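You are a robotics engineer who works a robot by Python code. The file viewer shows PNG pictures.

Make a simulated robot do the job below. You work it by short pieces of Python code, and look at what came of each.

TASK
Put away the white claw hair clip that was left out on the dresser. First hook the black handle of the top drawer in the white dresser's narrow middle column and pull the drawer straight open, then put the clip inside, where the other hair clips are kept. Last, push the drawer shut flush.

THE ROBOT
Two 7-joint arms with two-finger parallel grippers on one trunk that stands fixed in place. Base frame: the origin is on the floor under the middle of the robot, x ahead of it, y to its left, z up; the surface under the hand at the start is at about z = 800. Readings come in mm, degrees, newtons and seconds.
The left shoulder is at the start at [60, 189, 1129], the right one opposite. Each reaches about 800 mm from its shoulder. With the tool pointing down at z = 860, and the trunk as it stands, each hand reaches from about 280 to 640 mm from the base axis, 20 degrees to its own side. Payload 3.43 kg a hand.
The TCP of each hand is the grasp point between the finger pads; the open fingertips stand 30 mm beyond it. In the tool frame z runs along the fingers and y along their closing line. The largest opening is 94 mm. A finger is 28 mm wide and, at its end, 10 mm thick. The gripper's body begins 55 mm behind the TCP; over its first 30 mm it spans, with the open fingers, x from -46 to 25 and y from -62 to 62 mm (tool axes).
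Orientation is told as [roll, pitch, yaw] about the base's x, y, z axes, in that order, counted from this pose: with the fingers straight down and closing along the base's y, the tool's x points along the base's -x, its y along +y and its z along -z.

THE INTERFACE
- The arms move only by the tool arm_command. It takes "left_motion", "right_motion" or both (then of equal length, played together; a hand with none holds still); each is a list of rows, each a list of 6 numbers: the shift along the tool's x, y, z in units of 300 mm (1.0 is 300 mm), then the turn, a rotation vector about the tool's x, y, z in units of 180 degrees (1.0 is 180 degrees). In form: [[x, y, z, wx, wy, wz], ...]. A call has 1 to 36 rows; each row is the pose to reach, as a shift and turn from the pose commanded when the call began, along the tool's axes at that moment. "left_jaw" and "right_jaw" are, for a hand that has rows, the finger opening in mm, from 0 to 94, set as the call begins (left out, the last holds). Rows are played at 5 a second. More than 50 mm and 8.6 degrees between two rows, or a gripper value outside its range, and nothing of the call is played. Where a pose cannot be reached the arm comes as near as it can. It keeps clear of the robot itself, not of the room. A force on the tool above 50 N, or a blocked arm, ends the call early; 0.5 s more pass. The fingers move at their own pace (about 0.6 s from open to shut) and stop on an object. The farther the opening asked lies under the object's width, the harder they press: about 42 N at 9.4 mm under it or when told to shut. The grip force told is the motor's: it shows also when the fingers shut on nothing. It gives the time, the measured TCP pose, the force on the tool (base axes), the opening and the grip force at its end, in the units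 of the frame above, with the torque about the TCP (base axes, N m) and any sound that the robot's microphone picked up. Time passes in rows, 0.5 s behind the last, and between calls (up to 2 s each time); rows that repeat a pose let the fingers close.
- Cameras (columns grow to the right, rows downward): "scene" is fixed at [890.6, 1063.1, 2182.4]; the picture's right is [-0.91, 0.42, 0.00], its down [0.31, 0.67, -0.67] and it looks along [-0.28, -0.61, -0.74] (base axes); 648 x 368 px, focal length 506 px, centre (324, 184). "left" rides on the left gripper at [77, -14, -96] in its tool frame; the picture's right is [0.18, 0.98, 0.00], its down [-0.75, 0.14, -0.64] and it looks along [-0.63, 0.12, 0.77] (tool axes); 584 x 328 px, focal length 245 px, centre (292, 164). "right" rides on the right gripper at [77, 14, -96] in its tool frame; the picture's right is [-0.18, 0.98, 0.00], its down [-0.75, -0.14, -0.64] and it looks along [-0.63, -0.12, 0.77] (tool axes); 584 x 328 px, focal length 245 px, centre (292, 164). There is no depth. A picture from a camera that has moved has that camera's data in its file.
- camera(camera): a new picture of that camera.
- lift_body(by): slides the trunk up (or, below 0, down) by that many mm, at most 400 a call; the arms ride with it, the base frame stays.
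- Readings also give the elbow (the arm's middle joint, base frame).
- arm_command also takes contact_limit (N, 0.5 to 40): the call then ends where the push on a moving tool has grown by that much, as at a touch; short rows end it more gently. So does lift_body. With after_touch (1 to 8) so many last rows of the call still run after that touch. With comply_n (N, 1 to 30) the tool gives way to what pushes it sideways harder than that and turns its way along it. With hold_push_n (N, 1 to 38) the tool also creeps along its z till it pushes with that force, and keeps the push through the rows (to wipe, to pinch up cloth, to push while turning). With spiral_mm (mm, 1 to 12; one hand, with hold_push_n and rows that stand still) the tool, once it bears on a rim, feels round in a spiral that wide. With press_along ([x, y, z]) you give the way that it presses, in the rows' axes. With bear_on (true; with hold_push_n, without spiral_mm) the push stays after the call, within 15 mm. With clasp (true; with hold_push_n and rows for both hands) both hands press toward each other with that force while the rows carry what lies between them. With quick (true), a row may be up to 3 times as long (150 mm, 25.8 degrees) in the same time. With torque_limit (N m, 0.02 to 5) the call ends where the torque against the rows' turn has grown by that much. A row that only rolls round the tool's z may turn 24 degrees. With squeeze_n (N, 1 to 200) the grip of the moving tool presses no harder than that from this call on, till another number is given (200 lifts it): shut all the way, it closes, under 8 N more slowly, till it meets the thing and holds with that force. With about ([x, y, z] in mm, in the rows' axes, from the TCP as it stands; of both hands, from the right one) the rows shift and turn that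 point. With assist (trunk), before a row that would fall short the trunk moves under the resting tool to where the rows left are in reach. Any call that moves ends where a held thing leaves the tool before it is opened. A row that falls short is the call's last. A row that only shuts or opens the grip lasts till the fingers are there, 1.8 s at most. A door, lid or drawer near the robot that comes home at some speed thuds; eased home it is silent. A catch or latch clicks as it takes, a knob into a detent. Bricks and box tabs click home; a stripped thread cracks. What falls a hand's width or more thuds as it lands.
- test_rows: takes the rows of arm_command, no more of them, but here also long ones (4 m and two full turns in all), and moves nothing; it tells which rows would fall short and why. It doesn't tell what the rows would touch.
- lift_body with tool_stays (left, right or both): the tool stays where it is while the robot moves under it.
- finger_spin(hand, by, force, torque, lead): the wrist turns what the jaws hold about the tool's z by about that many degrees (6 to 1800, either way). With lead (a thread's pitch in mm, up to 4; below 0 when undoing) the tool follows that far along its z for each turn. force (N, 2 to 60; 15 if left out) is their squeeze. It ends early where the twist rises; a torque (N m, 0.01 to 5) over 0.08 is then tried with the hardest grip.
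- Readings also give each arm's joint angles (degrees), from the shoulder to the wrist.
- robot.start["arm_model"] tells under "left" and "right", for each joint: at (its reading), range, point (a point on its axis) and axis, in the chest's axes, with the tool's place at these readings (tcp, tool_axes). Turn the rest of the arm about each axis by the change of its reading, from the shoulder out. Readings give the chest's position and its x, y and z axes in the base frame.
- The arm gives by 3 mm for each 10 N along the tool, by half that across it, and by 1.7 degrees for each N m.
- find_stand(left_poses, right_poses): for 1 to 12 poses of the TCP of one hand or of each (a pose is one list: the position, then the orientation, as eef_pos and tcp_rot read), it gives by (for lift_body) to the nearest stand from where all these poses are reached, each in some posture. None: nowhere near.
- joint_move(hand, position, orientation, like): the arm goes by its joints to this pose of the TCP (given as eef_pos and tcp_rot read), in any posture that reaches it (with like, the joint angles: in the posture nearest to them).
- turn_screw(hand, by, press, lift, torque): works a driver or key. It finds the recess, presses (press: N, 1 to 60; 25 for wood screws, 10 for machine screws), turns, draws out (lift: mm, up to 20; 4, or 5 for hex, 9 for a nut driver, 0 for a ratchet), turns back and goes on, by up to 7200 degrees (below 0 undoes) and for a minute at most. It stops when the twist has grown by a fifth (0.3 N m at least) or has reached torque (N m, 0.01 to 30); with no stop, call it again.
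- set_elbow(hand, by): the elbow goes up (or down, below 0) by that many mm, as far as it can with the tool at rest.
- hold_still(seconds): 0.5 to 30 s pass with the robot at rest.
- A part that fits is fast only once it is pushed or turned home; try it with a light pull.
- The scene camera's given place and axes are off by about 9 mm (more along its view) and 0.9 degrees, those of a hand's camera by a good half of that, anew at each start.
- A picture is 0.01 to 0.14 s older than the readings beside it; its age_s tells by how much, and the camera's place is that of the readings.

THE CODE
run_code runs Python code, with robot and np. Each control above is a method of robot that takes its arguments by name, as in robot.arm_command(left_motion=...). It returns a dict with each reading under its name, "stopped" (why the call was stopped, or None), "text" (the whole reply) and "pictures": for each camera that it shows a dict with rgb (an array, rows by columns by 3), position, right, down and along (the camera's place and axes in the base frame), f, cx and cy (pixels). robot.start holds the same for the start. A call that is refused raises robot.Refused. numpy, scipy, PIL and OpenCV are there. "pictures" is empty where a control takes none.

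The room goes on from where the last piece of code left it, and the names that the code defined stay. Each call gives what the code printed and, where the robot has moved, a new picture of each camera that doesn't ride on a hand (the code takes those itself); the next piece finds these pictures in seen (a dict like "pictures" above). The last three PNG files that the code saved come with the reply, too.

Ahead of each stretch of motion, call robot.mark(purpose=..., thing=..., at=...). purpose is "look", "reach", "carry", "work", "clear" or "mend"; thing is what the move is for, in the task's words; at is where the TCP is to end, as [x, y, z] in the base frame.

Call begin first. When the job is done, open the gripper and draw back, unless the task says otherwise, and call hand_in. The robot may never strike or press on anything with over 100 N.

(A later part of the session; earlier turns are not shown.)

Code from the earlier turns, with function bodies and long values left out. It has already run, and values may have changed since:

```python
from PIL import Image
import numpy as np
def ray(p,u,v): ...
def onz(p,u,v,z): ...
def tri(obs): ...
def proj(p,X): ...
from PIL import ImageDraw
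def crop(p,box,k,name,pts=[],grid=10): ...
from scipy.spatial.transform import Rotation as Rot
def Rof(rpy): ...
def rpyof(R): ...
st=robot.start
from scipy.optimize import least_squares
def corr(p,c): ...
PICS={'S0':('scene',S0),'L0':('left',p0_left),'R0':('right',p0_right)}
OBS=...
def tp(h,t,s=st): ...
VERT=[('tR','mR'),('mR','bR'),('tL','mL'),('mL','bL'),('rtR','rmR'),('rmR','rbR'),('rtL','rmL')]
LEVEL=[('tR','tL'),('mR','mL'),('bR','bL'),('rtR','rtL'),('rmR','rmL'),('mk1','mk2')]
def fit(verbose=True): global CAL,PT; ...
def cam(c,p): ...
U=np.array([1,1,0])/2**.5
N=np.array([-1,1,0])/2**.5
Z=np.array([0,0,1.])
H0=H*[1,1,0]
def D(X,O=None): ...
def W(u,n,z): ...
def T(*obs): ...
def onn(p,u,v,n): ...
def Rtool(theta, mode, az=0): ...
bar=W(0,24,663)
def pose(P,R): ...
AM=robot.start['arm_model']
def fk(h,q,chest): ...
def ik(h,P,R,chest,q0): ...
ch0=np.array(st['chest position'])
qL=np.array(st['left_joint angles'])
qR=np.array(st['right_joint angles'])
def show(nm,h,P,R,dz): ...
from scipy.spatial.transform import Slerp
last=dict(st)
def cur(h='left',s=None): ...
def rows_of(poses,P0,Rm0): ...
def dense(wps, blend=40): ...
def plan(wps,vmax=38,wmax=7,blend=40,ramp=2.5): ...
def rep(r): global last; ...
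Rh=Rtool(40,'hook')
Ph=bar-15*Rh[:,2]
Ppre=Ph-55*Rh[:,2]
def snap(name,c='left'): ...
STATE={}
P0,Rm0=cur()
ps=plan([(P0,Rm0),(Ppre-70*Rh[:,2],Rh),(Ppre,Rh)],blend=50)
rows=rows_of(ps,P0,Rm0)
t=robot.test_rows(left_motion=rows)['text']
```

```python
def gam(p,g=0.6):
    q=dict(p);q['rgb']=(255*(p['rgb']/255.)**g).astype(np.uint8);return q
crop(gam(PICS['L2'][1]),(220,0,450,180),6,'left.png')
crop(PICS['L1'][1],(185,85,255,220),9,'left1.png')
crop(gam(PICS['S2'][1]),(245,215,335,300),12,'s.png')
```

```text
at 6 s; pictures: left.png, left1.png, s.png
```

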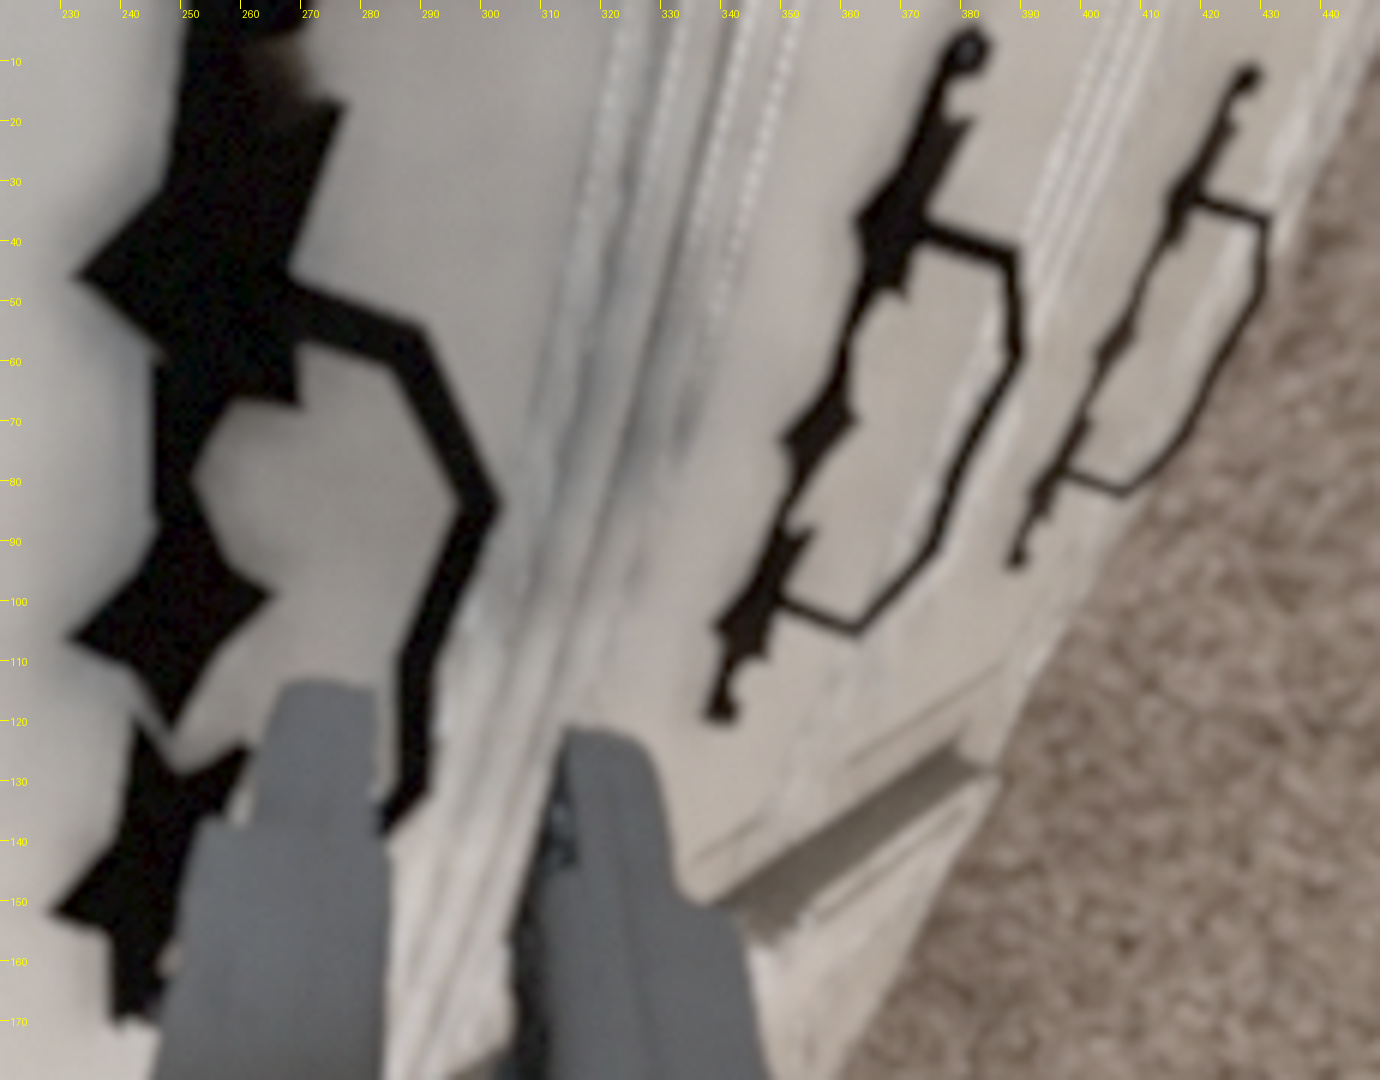

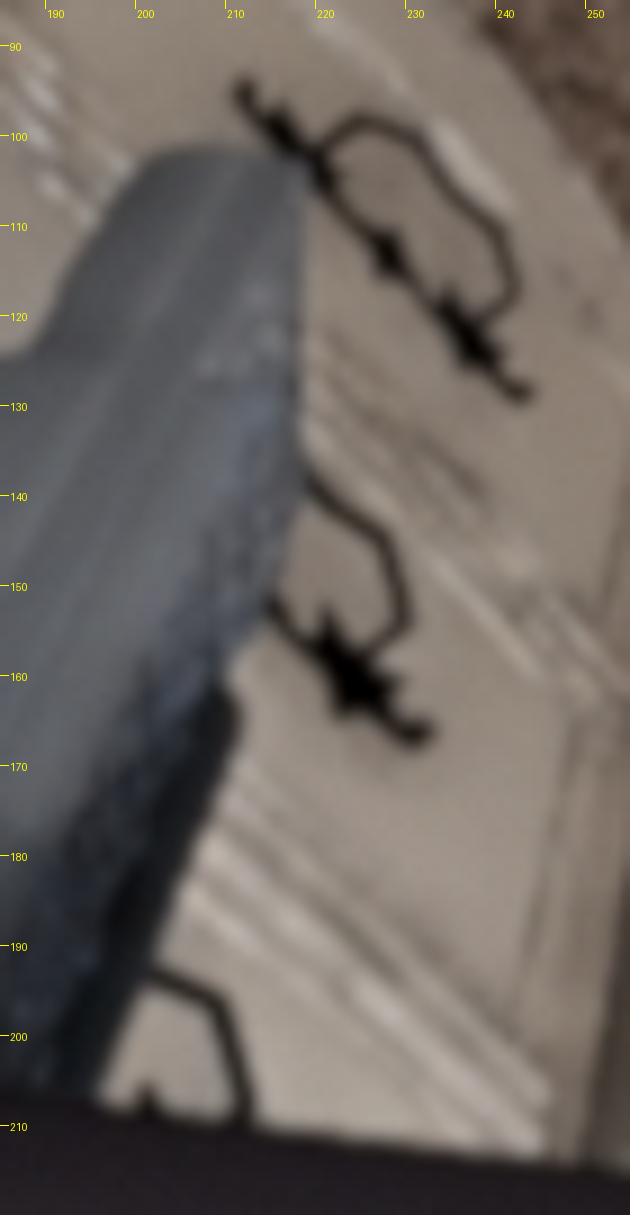

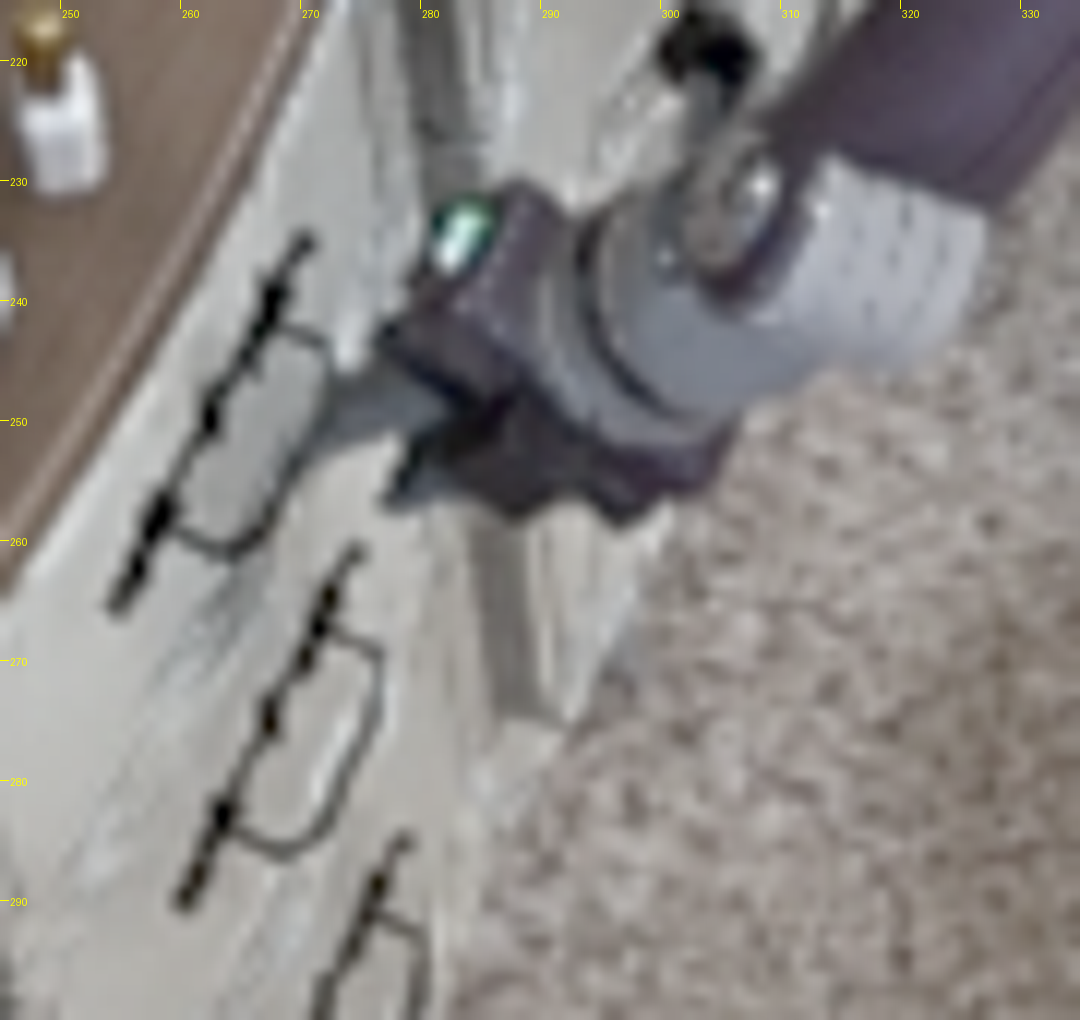

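```python
OBS['mR'].update(L2=(381.3,8.3));OBS['mL'].update(L2=(340.3,118.7),L1=(231.4,166.3))
OBS['bR'].update(L2=(427.7,13),L1=(212.2,95.2));OBS['bL'].update(L2=(389.3,93.8),L1=(243,128.6))
OBS.update({
'tcR':{'L2':(287.8,57.8),'S0':(272.3,243.7)},
'tlR':{'L2':(300,84.2),'S0':(271.8,250.2)},
'tm':{'L2':(289.5,110),'S0':(269.2,254.5)},
'tlL':{'L2':(289,131.7),'L1':(209.2,196.3),'L0':(226.8,149),'S0':(266.8,260)},
'tcL':{'L0':(229.3,157.3),'S0':(263.3,261.2)},
'mcR':{'L2':(388.3,42.8),'L0':(223.3,102),'S0':(276.5,269.3)},
'mlR':{'L2':(389.3,60.3),'L0':(229.8,104)},
'mlL':{'L2':(376,90.8),'L0':(238.3,114),'L1':(227.8,145)},
'mcL':{'L2':(362.5,105),'L0':(241,122),'L1':(230,154.4)},
'bcR':{'L2':(430.8,36.5),'L1':(225.2,98.4)},
'bcL':{'L2':(407.5,82.2),'L1':(242.2,117.6)}})
VERT+=[('tcR','mcR'),('mcR','bcR'),('tcL','mcL'),('mcL','bcL'),('tlR','mlR'),('tlL','mlL')]
LEVEL+=[('tcR','tcL'),('tlR','tlL'),('mcR','mcL'),('mlR','mlL'),('bcR','bcL')]
fit(False)
for n in ['tR','tL','tcR','tlR','tm','tlL','tcL','mR','mL','mcR','mlR','mlL','mcL','chalk','mk1']:
    print(n,D(PT[n]),{k:(proj(cam(*PICS[k]),PT[n])-uv).round(1).tolist() for k,uv in OBS[n].items()})
P0,Rm0=cur()
for n in ['tlR','tm','tlL']: print('tool',n,(Rm0.T@(PT[n]-P0)).round(1))
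L2=cam(*PICS['L2'])
for t in [(14,-9,30),(14,9,30)]: print(t,proj(L2,P0+Rm0@np.array(t,float)))
# plate ornament on the front face
for q in [(231,106),(266,99),(232,45.5),(228,152)]:
    print(q,[D(onn(L2,*q,n)) for n in (-2,-4,-6)])
# finger profile on the plane x=14
for q in [(282.5,114.5),(266,114.5),(262,136.5),(253.5,136.5),(240,200),(313.5,121),(329,126),(333,149),(341,151),(358,215)]:
    o,d=ray(L2,*q);o=Rm0.T@(o-P0);d=Rm0.T@d;print(q,(o+d*(14-o[0])/d[0]).round(1))
```

```text
{'scene': array([-1.5 , -0.3 ,  1.  , -2.19,  8.11,  3.01]), 'left': array([ 2.800e-01,  1.000e-02, -6.300e-01, -5.000e-02, -3.380e+00,
       -1.033e+01]), 'right': array([-0.44, -0.02, -0.33, -3.44,  6.37,  9.85])} [-0.18  0.56 -0.15] 16.556780642000362
tR [-65.2   1.5 685.6] {'S0': [-0.1, 0.3]}
tL [ 67.8   1.5 685.5] {'S0': [-0.0, -0.2], 'L0': [-0.0, 0.1]}
tcR [-37.1  20.8 679.3] {'L2': [-0.0, 0.0], 'S0': [0.0, 0.3]}
tlR [-18.8  25.1 665.5] {'L2': [-0.1, 0.1], 'S0': [-0.1, 0.4]}
tm [  1.2  24.  669.8] {'L2': [0.0, 0.0], 'S0': [-0.2, -0.2]}
tlL [ 21.7  24.9 665.5] {'L2': [-0.0, -0.1], 'L1': [0.1, 0.1], 'L0': [-0.1, -0.5], 'S0': [0.2, -0.3]}
tcL [ 39.   20.8 679.3] {'L0': [-0.1, 0.1], 'S0': [0.2, 0.1]}
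mR [-65.    1.5 515.1] {'S0': [-0.2, 0.0], 'L0': [-0.2, -0.1], 'L2': [0.0, 0.1]}
mL [ 67.6   1.4 515.1] {'S0': [-0.1, -0.1], 'L0': [0.0, 0.3], 'L2': [0.1, 0.0], 'L1': [0.4, -0.0]}
mcR [-36.8  20.9 508.8] {'L2': [0.1, 0.1], 'L0': [-0.4, 0.2], 'S0': [-0.0, 0.0]}
mlR [-18.1  25.1 493.3] {'L2': [0.2, -0.2], 'L0': [-0.1, 0.1]}
mlL [ 20.9  24.9 493.3] {'L2': [-0.2, 0.2], 'L0': [0.5, 0.2], 'L1': [-0.2, -0.4]}
mcL [ 39.   20.8 508.8] {'L2': [-0.2, 0.1], 'L0': [-0.1, -0.0], 'L1': [0.2, -0.4]}
chalk [-708.3 -119.8  807.3] {'S0': [-0.2, -0.1], 'R0': [0.0, -0.1]}
mk1 [-471.8 -200.3  809.3] {'S0': [-0.0, -0.1], 'R0': [0.0, -0.0]}
tool tlR [19.2  0.9 67.1]
tool tm [-0.8 -2.8 64.6]
tool tlL [-21.3   0.5  67.2]
(14, -9, 30) [283.17411165 113.33188763]
(14, 9, 30) [312.01480264 118.4884657 ]
(231, 106) [array([  1.7,  -2. , 704.1]), array([  3.1,  -4. , 702.4]), array([  4.4,  -6. , 700.7])]
(266, 99) [array([  4.4,  -2. , 668.7]), array([  5.8,  -4. , 666.4]), array([  7.3,  -6. , 664.2])]
(232, 45.5) [array([-38.9,  -2. , 705.4]), array([-38.2,  -4. , 703.7]), array([-37.4,  -6. , 702.1])]
(228, 152) [array([ 42.7,  -2. , 705. ]), array([ 44.8,  -4. , 703.3]), array([ 46.9,  -6. , 701.7])]
(282.5, 114.5) [14.  -9.4 28.4]
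(266, 114.5) [ 14.  -19.   24.9]
(262, 136.5) [ 14.  -19.    1.7]
(253.5, 136.5) [ 14.  -23.2   0.4]
(240, 200) [ 14.  -22.7 -42.2]
(313.5, 121) [14.   9.8 27.2]
(329, 126) [14.  19.2 24.5]
(333, 149) [14.  18.8  1. ]
(341, 151) [14.  23.1  0.4]
(358, 215) [ 14.   23.7 -41.8]
at 6 s; pictures: none, as the robot has not moved
```

```python
P0,Rm0=cur()
Ph=P0+Rm0@np.array([-0.8,0.5,50])
robot.mark(purpose='reach',thing='black handle of the top middle drawer',at=[float(v) for v in Ph])
rows=rows_of(plan([(P0,Rm0),(Ph,Rm0)],vmax=10,ramp=1),P0,Rm0)
rep(robot.arm_command(left_motion=rows,contact_limit=8))
p=snap('L3');snap('S3','scene')
crop(gam(p),(0,0,584,328),2,'left.png',[proj(cam('left',p),PT[n]) for n in ['tcR','tlR','tm','tlL','tcL']],grid=20)
crop(gam(PICS['S3'][1]),(235,215,325,300),10,'s.png')
```

```text
t 8.9 stop None P [666.3  98.6 678.2] D [  1.5  37.7 678.2] rot [-40.2, 0.2, 45.2] F(u,n,z) [-0.1 -1.8  0.2] w 17.8 grip 0.4 q [0.5, 65.3, 19.3, 53.9, 70.4, 29.2, -15.3] chest [1.5, -0.5, 968.5] right [282.0, -331.1, 922.8]
  > left joints allow a turn about the tool's z of: [180.0, -190.0]
at 9 s; pictures: scene, left.png, s.png
```

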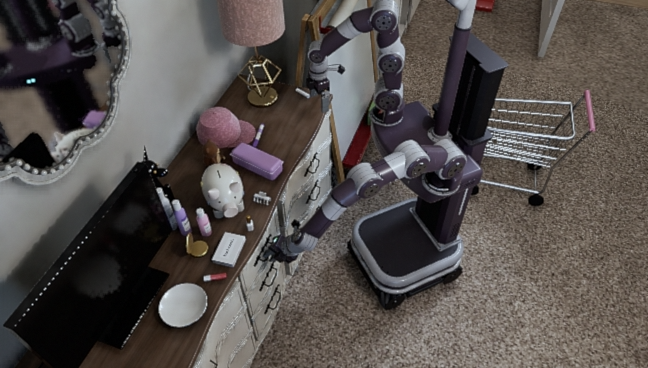

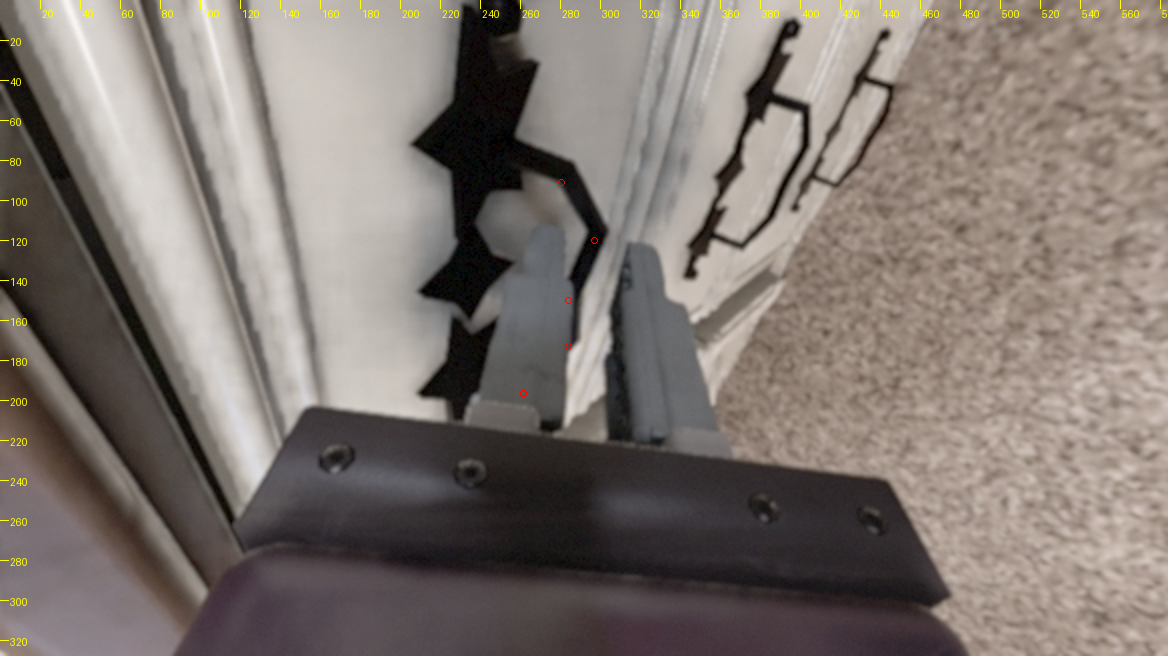

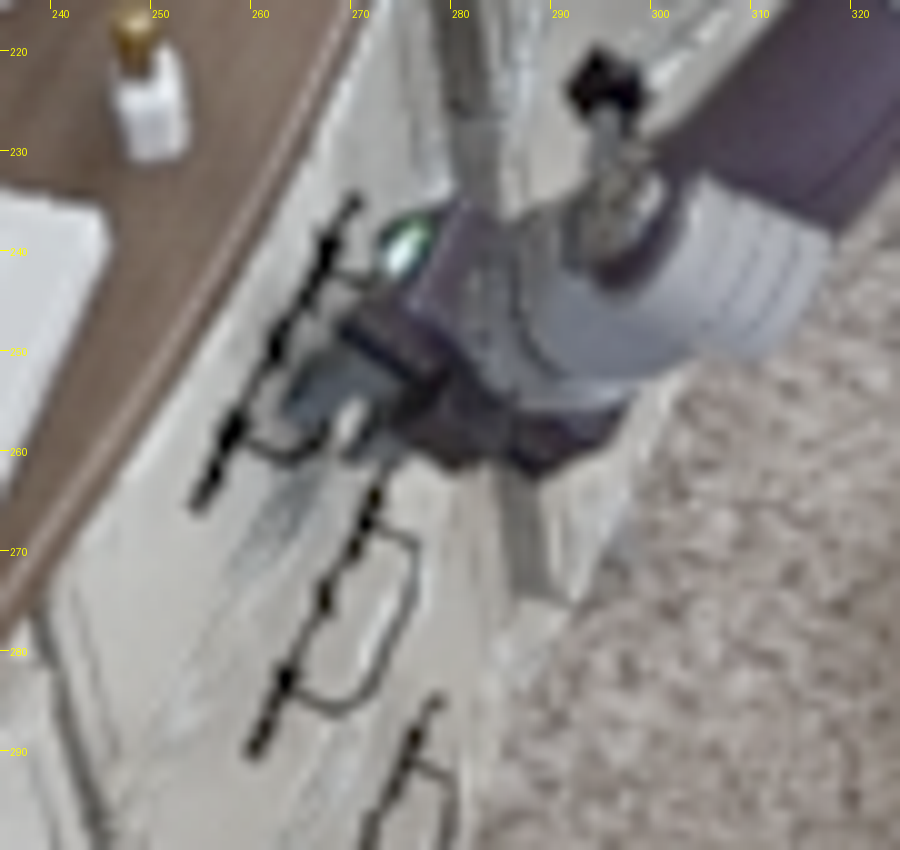

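```python
crop(gam(PICS['L3'][1]),(200,0,460,210),5,'left.png')
P0,Rm0=cur();L3=cam(*PICS['L3']);L2=cam(*PICS['L2'])
for nm,a,b in [('cR',(287.8,57.8),(284,85)),('lR',(300,84.2),(299.3,116)),('orn',(231,106),(208.5,145.5)),('orn2',(232,45.5),(205,71.5)),('orn3',(266,99),(256,130))]:
    X,r=tri([(L2,*a),(L3,*b)]);print(nm,D(X),r,(Rm0.T@(X-P0)).round(1))
```

```text
cR [-28.7   3.4 656.2] [0.6 0.6] [ 30.2 -11.8  39. ]
lR [-12.2  15.5 650.5] [0.5 0.5] [13.7  1.  35.5]
orn [  5.6  -8.3 699.4] [0.5 0.5] [ -3.9 -48.8  13.5]
orn2 [-35.5 -13.  697. ] [0.8 0.8] [ 37.2 -50.7  18.4]
orn3 [ 11.5 -12.1 657.6] [0.2 0.2] [ -9.9 -24.8  47.9]
at 9 s; pictures: left.png
```

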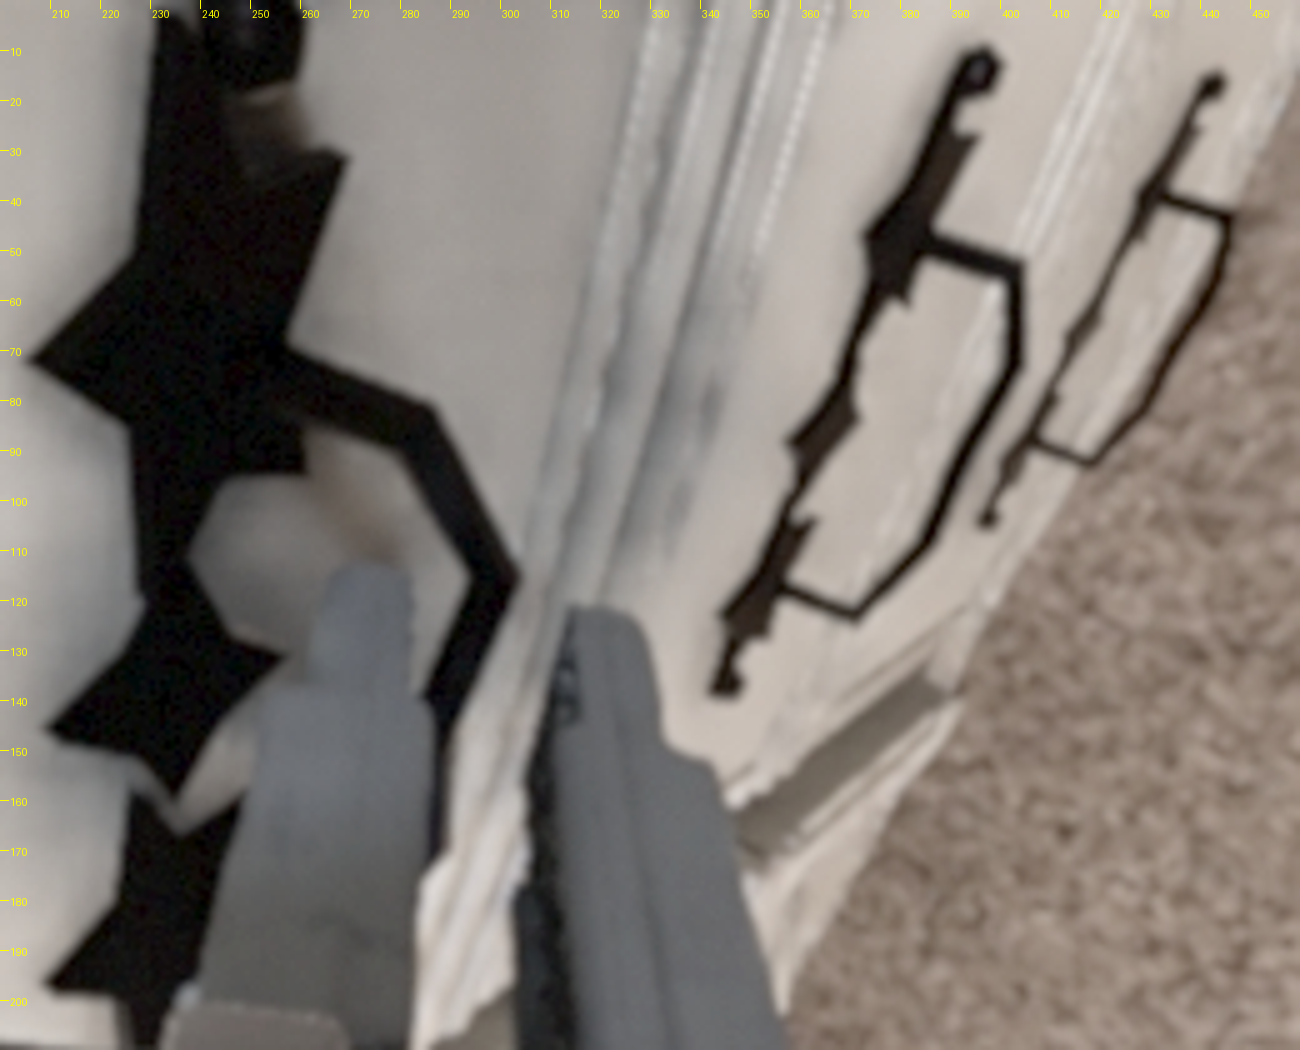

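```python
o3={'tcR':(283.4,86),'tlR':(299.1,115.5),'mR':(396,14),'mL':(345.4,137.6),'mcR':(403.2,54.4),'mlR':(402.8,73.4),'mlL':(385.8,108),'mcL':(371,122.8),'bR':(442.6,16.8),'bL':(397.6,104.2),'bcR':(445.6,43.6),'bcL':(418.2,92.6)}
XS=[PT[n] for n in o3];UV=list(o3.values())
for a,b in [((231,106),(209,145.6)),((232,45.5),(206,71.6)),((266,99),(257.4,131.6)),((228,152),(209,197.4))]:
    XS.append(onn(L2,*a,-1));UV.append(b)
def pnp(c,XS,UV,sr=.4,stt=2.):
    def f(x):
        q=corr(c,x);return np.r_[np.ravel([proj(q,X)-uv for X,uv in zip(XS,UV)])/0.5,x[:3]/sr,x[3:]/stt]
    s=least_squares(f,np.zeros(6));print(s.x.round(2),(s.fun[:-6]*.5).round(1));return corr(c,s.x)
q=pnp(L3,XS,UV)
def B(c): return np.array([c['right'],c['down'],c['along']]).T
for n in ['tcR','tlR','tm','tlL']:
    X=L3['position']+B(L3)@(B(q).T@(PT[n]-q['position']));print(n,(Rm0.T@(X-P0)).round(1))
print(PICS['L3'][1]['position'],P0+Rm0@np.array([77,-14,-96]))
P2,R2=cur('left',STATE['L2']);print(PICS['L2'][1]['position'],P2+R2@np.array([77,-14,-96]))
```

```text
[-0.03  0.1  -0.01 -1.43  1.75  1.9 ] [-0.3  0.   0.4  0.9 -0.1  0.1  0.   0.1  0.1 -0.1  0.5 -0.1  0.6 -0.4
 -0.1  0.7 -0.2  0.2 -0.2  0.1 -0.2 -0.4 -0.3 -0.   0.5 -0.  -0.4  0.2
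 -0.5 -1.2  0.2 -0.3]
tcR [ 41.5 -12.7   9.7]
tlR [23.1 -0.7 17.5]
tm [ 3.1 -4.4 15. ]
tlL [-17.4  -1.   17.6]
[575.   79.5 762.1] [575.86581895  80.29453788 760.82910477]
[554.  102.  801.9] [553.96752004 100.99695148 800.06286661]
at 9 s; pictures: none, as the robot has not moved
```

```python
P0,Rm0=cur();Phook,Rhook=P0.copy(),Rm0.copy()
Pe=P0+200*N-3*Z
robot.mark(purpose='work',thing='pull the top middle drawer open by its handle',at=[float(v) for v in Pe])
ds=[2,5,10]+list(range(20,191,10))+[195,198,200]
ps=[(P0+d*N-3*min(1,d/5)*Z,Rm0) for d in ds]
rep(robot.arm_command(left_motion=rows_of(ps,P0,Rm0),contact_limit=28))
p=snap('L4');snap('S4','scene');snap('R4','right')
crop(gam(p),(0,0,584,328),2,'left.png',grid=20)
crop(gam(PICS['S4'][1],.8),(225,190,365,320),8,'s.png')
crop(gam(PICS['R4'][1],.8),(0,0,584,328),2,'right.png',grid=20)
```

```text
t 17.7 stop None P [526.6 239.7 678.2] D [  2.5 236.2 678.2] rot [-40.6, 0.0, 45.2] F(u,n,z) [ 0.1 -5.8  3.5] w 18.1 grip 3.2 q [21.4, 39.9, 44.4, 73.5, 85.8, 36.8, -54.6] chest [1.0, -0.5, 968.4] right [281.9, -331.0, 923.0]
  > left joints allow a turn about the tool's z of: [150.0, -240.0]
at 18 s; pictures: scene, left.png, s.png, right.png
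```

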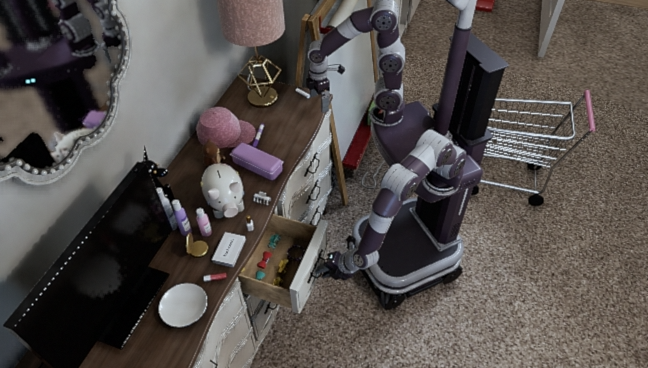

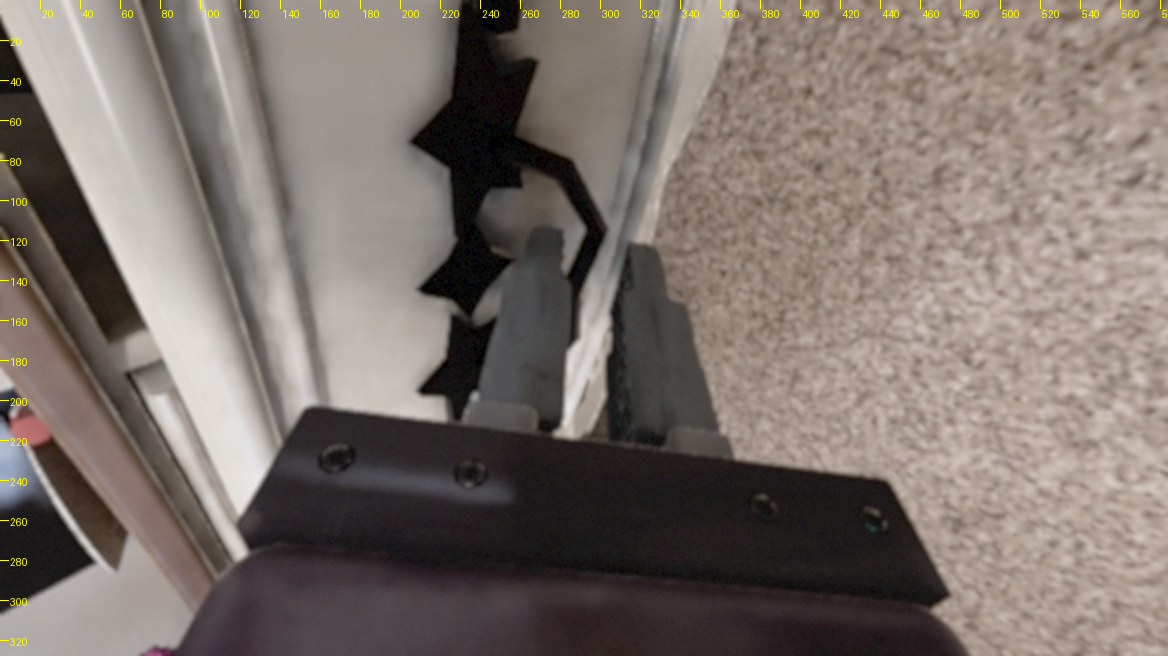

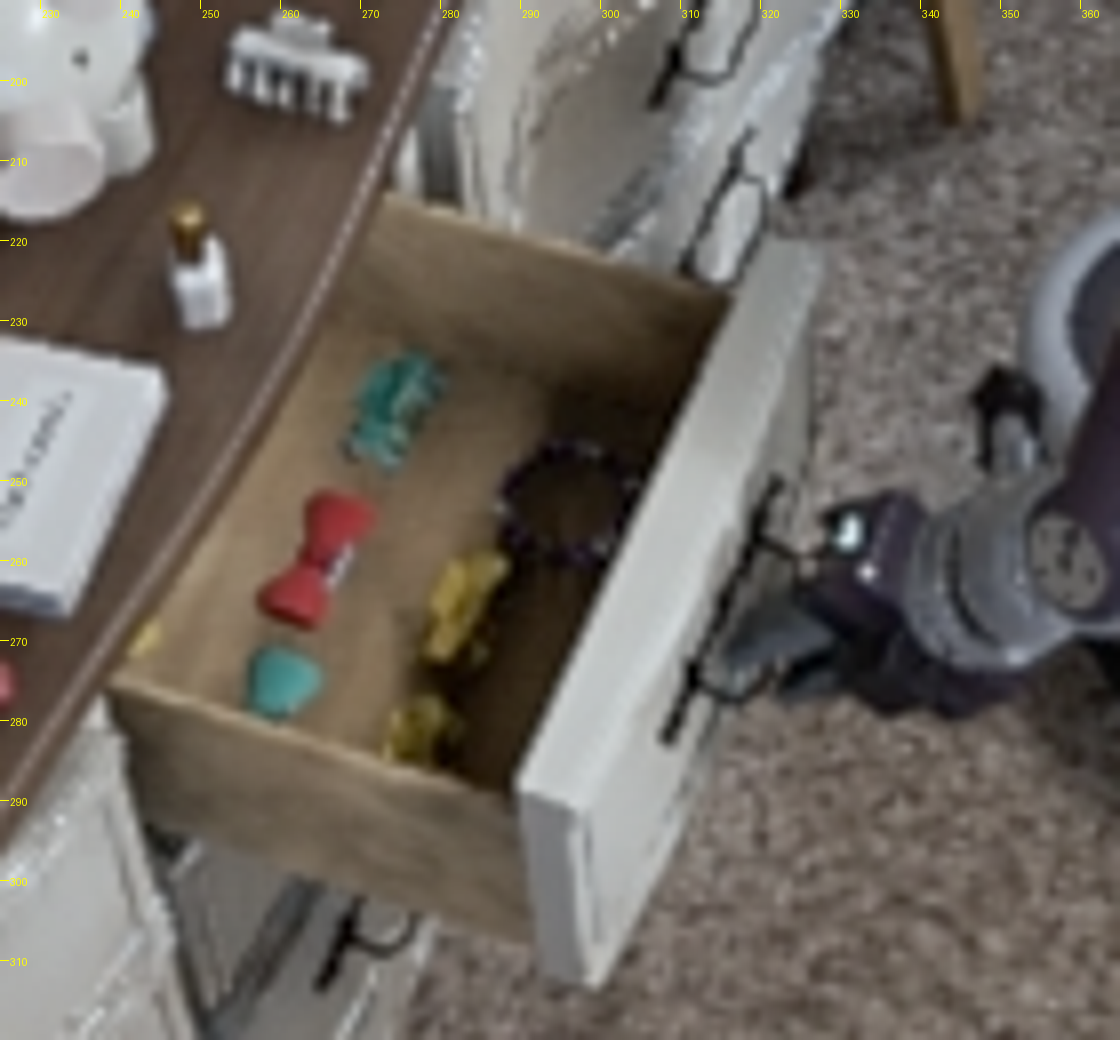

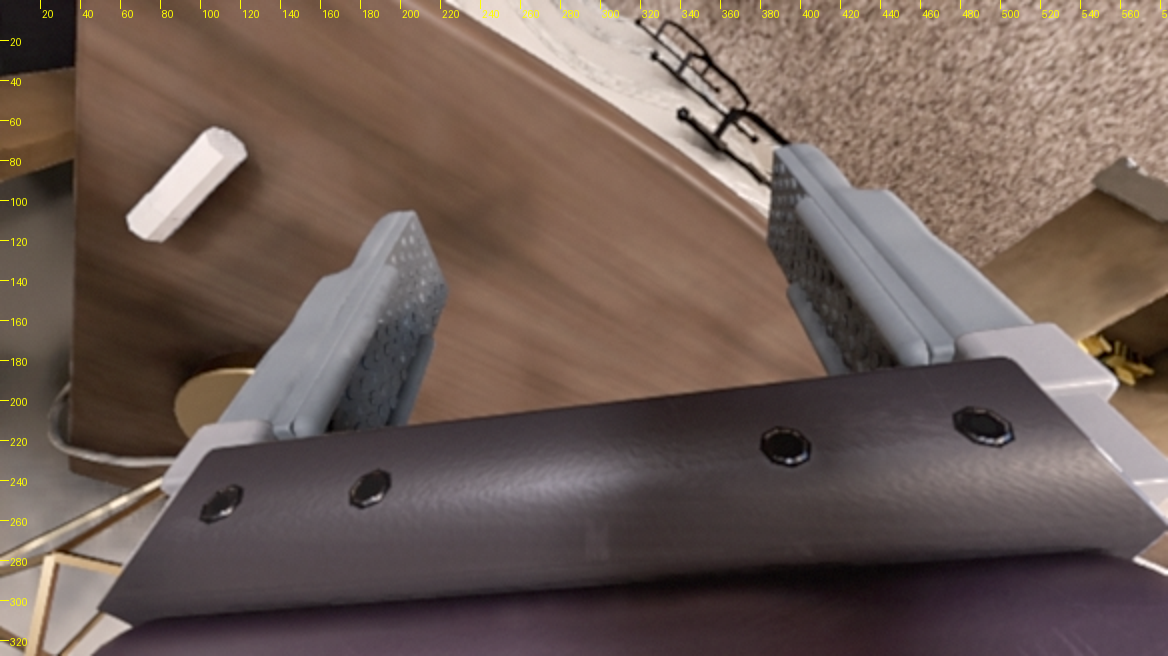

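```python
S4=cam(*PICS['S4']);R4=cam(*PICS['R4'])
Popen,Ropen=cur()
print('handle ends',D(onz(S4,322,250.5,685.5)),D(onz(S4,308.5,282.3,685.5)))
def onu(p,u,v,uu):
    o,d=ray(p,u,v);return o+d*(uu-(o-H0)@U)/(d@U)
for z in (745,750,755,760,765): print('front top',z,[D(onz(S4,*q,z)) for q in [(289.7,288.5),(297.5,291),(320.5,220),(328,221)]])
for z in (720,730,740,750): print('wall top',z,[D(onz(S4,*q,z)) for q in [(240,275.3),(280,287.3),(274,214.7),(300,221.8)]])
crop(gam(R4,.7),(470,60,584,220),7,'right.png')
crop(gam(S4,.5),(235,205,335,320),11,'s.png')
```

```text
handle ends [-65.8 198.5 685.5] [ 67.4 199.1 685.5]
front top 745 [array([139.2, 165.1, 745. ]), array([139.2, 191.8, 745. ]), array([-147.5,  164.2,  745. ]), array([-152.1,  190.7,  745. ])]
front top 750 [array([141.6, 166.5, 750. ]), array([141.7, 193.1, 750. ]), array([-144.1,  165.6,  750. ]), array([-148.6,  192. ,  750. ])]
front top 755 [array([144.1, 167.9, 755. ]), array([144.1, 194.4, 755. ]), array([-140.6,  167. ,  755. ]), array([-145.1,  193.2,  755. ])]
front top 760 [array([146.6, 169.3, 760. ]), array([146.6, 195.7, 760. ]), array([-137.1,  168.4,  760. ]), array([-141.6,  194.5,  760. ])]
front top 765 [array([149.1, 170.7, 765. ]), array([149.1, 197. , 765. ]), array([-133.6,  169.8,  765. ]), array([-138.1,  195.8,  765. ])]
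wall top 720 [array([136.1, -15.4, 720. ]), array([133.2, 126.9, 720. ]), array([-131.9,  -10.1,  720. ]), array([-133.2,   90.8,  720. ])]
wall top 730 [array([141. , -11.5, 730. ]), array([138.1, 129.9, 730. ]), array([-125.2,   -6.1,  730. ]), array([-126.5,   94. ,  730. ])]
wall top 740 [array([145.8,  -7.5, 740. ]), array([143. , 132.8, 740. ]), array([-118.5,   -2.2,  740. ]), array([-119.8,   97.2,  740. ])]
wall top 750 [array([150.7,  -3.6, 750. ]), array([147.9, 135.8, 750. ]), array([-111.7,    1.7,  750. ]), array([-113. ,  100.5,  750. ])]
at 18 s; pictures: right.png, s.png
```

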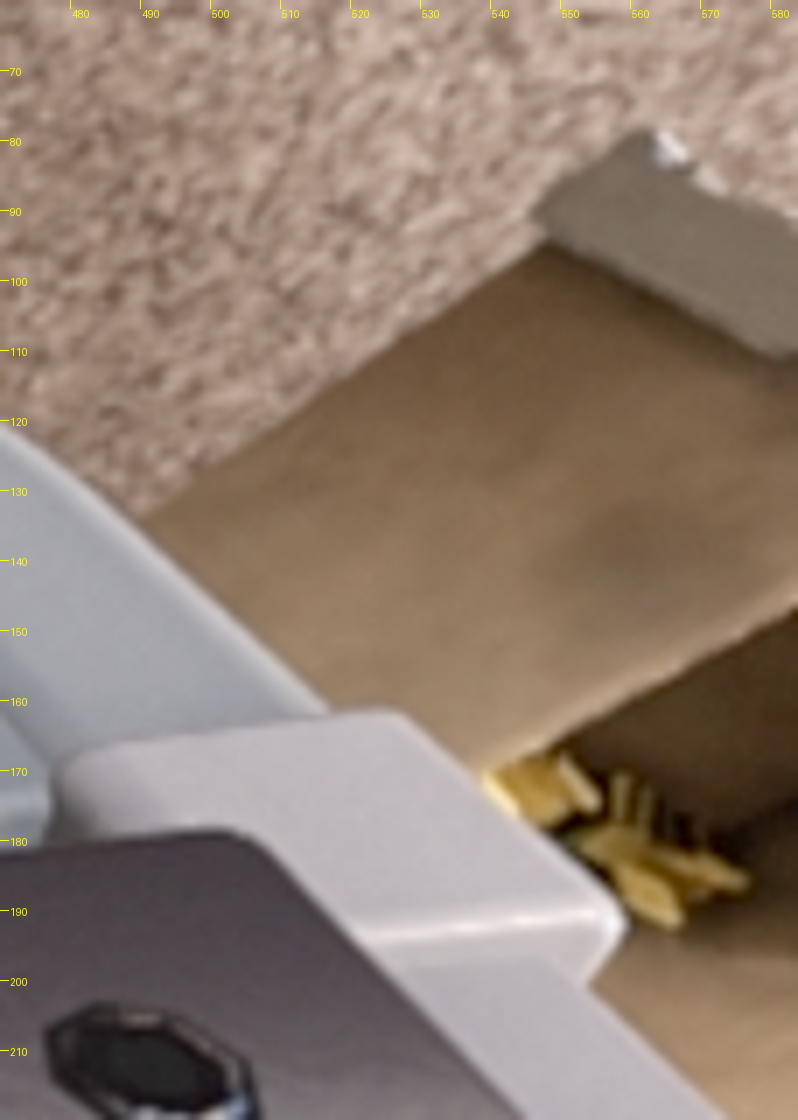

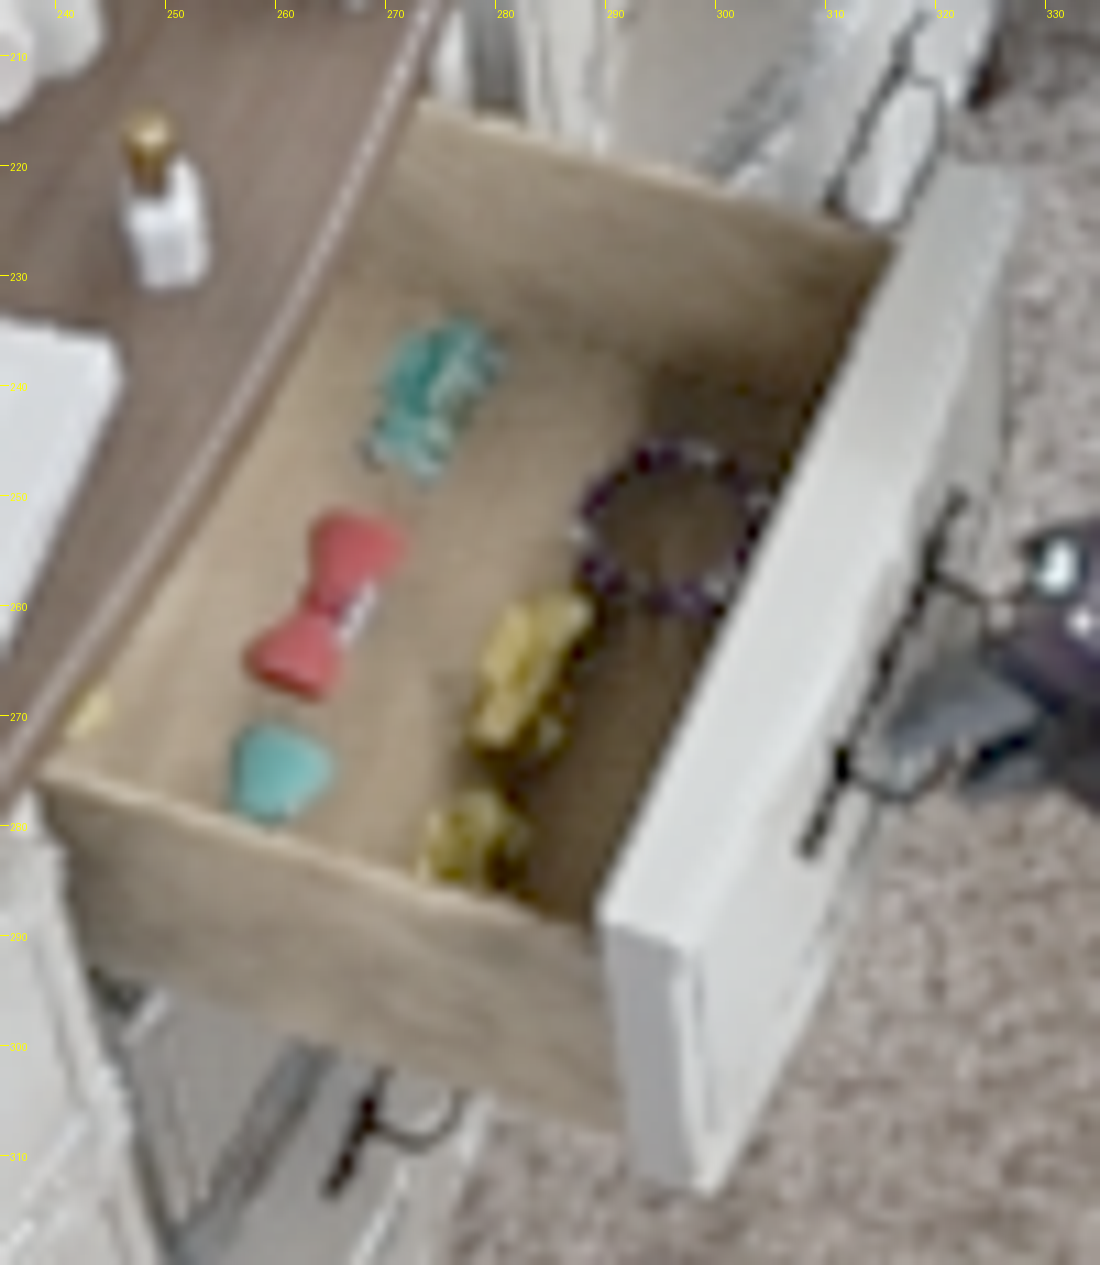

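```python
import cv2
print('wall bottom',D(onu(S4,250,294.8,138)),D(onu(S4,280,304.6,138)),D(onu(R4,490,134,-136)),D(onu(R4,547,94.5,-136)))
print('wall top R',D(onu(R4,550,166.5,-128)),D(onu(R4,583,147,-128)))
print('floor junction',D(onu(S4,268,229.5,-128)),D(onu(S4,288,235.5,-128)))
print('yellow wing',T((S4,281.5,266),(R4,562,188)),T((S4,276.5,282),(R4,562,188)))
def ortho(p,z,ur,nr,k,name,extra=None):
    us=np.arange(ur[0],ur[1],1/k);ns=np.arange(nr[0],nr[1],1/k)
    # rows: n growing downward; columns: u falling to the right (as seen from the front)
    UU,NN=np.meshgrid(us[::-1],ns);X=H0+UU[...,None]*U+NN[...,None]*N+z*Z
    v=X-p['position'];zz=v@p['along']
    mx=(p['cx']+p['f']*(v@p['right'])/zz-.5).astype(np.float32);my=(p['cy']+p['f']*(v@p['down'])/zz-.5).astype(np.float32)
    mx[zz<1]=-10
    im=Image.fromarray(cv2.remap(p['rgb'],mx,my,cv2.INTER_CUBIC));d=ImageDraw.Draw(im)
    f=lambda u,n:((ur[1]-u)*k,(n-nr[0])*k)
    for u in range(ur[0]//20*20+20,ur[1],20):
        d.text((f(u,nr[0])[0]-8,2),str(u),fill='yellow')
        for n in range(nr[0]//20*20+20,nr[1],20):
            x,y=f(u,n);d.line([x-2,y,x+2,y],fill='cyan');d.line([x,y-2,x,y+2],fill='cyan')
    for n in range(nr[0]//20*20+20,nr[1],20): d.text((2,f(0,n)[1]-5),str(n),fill='yellow')
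    for poly in (extra or []): d.line([f(*q[:2]) for q in list(poly)+[poly[0]]],fill='red')
    im.save(name)
ortho(gam(S4,.5),622,(-160,160),(-100,200),3,'o.png')
```

```text
wall bottom [138.    5.8 604.6] [138.  118.8 605.3] [-136.    61.8  601.1] [-136.   163.5  600.9]
wall top R [-128.    83.6  716.1] [-128.   129.1  714.2]
floor junction [-128.   -43.1  618.5] [-128.    38.8  617.7]
yellow wing (array([ 30.1,  79.9, 668.8]), array([3.9, 3.9])) (array([ 80.3,  80.7, 642. ]), array([3.4, 3.4]))
at 18 s; pictures: o.png
```

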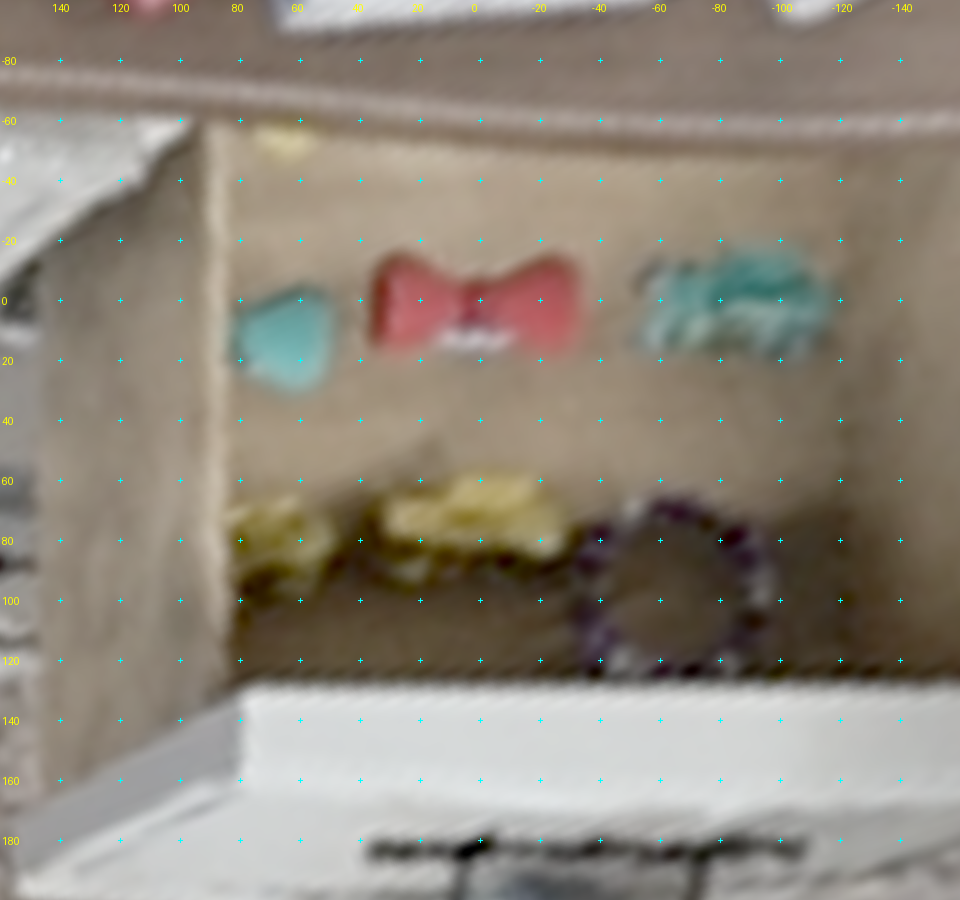

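```python
P0,_=cur();Rm0=Rhook
robot.mark(purpose='work',thing='pull the top middle drawer open by its handle',at=[float(v) for v in P0+60*N])
ds=[3,10,20,30,40,50,55,58,60]
ps=[(P0+d*N-0.7*d/60*Z,Rm0) for d in ds]
rep(robot.arm_command(left_motion=rows_of(ps,P0,Rm0),contact_limit=10))
p=snap('L5');snap('S5','scene');snap('R5','right')
S5=cam(*PICS['S5'])
crop(gam(p),(0,0,584,328),2,'left.png',grid=20)
crop(gam(S5,.5),(235,205,355,330),9,'s.png')
ortho(gam(S5,.5),618,(-160,160),(-80,260),3,'o.png')
```

```text
t 20.7 stop None P [483.6 281.1 678.2] D [  1.3 295.9 678.2] rot [-40.7, 0.0, 45.3] F(u,n,z) [-1.1 -4.2  7.4] w 18.6 grip 3.9 q [29.7, 36.7, 47.3, 76.8, 82.2, 39.4, -60.0] chest [0.3, -1.3, 967.9] right [281.5, -331.2, 923.0]
  > left joints allow a turn about the tool's z of: [140.0, -240.0]
at 21 s; pictures: scene, left.png, s.png, o.png
```

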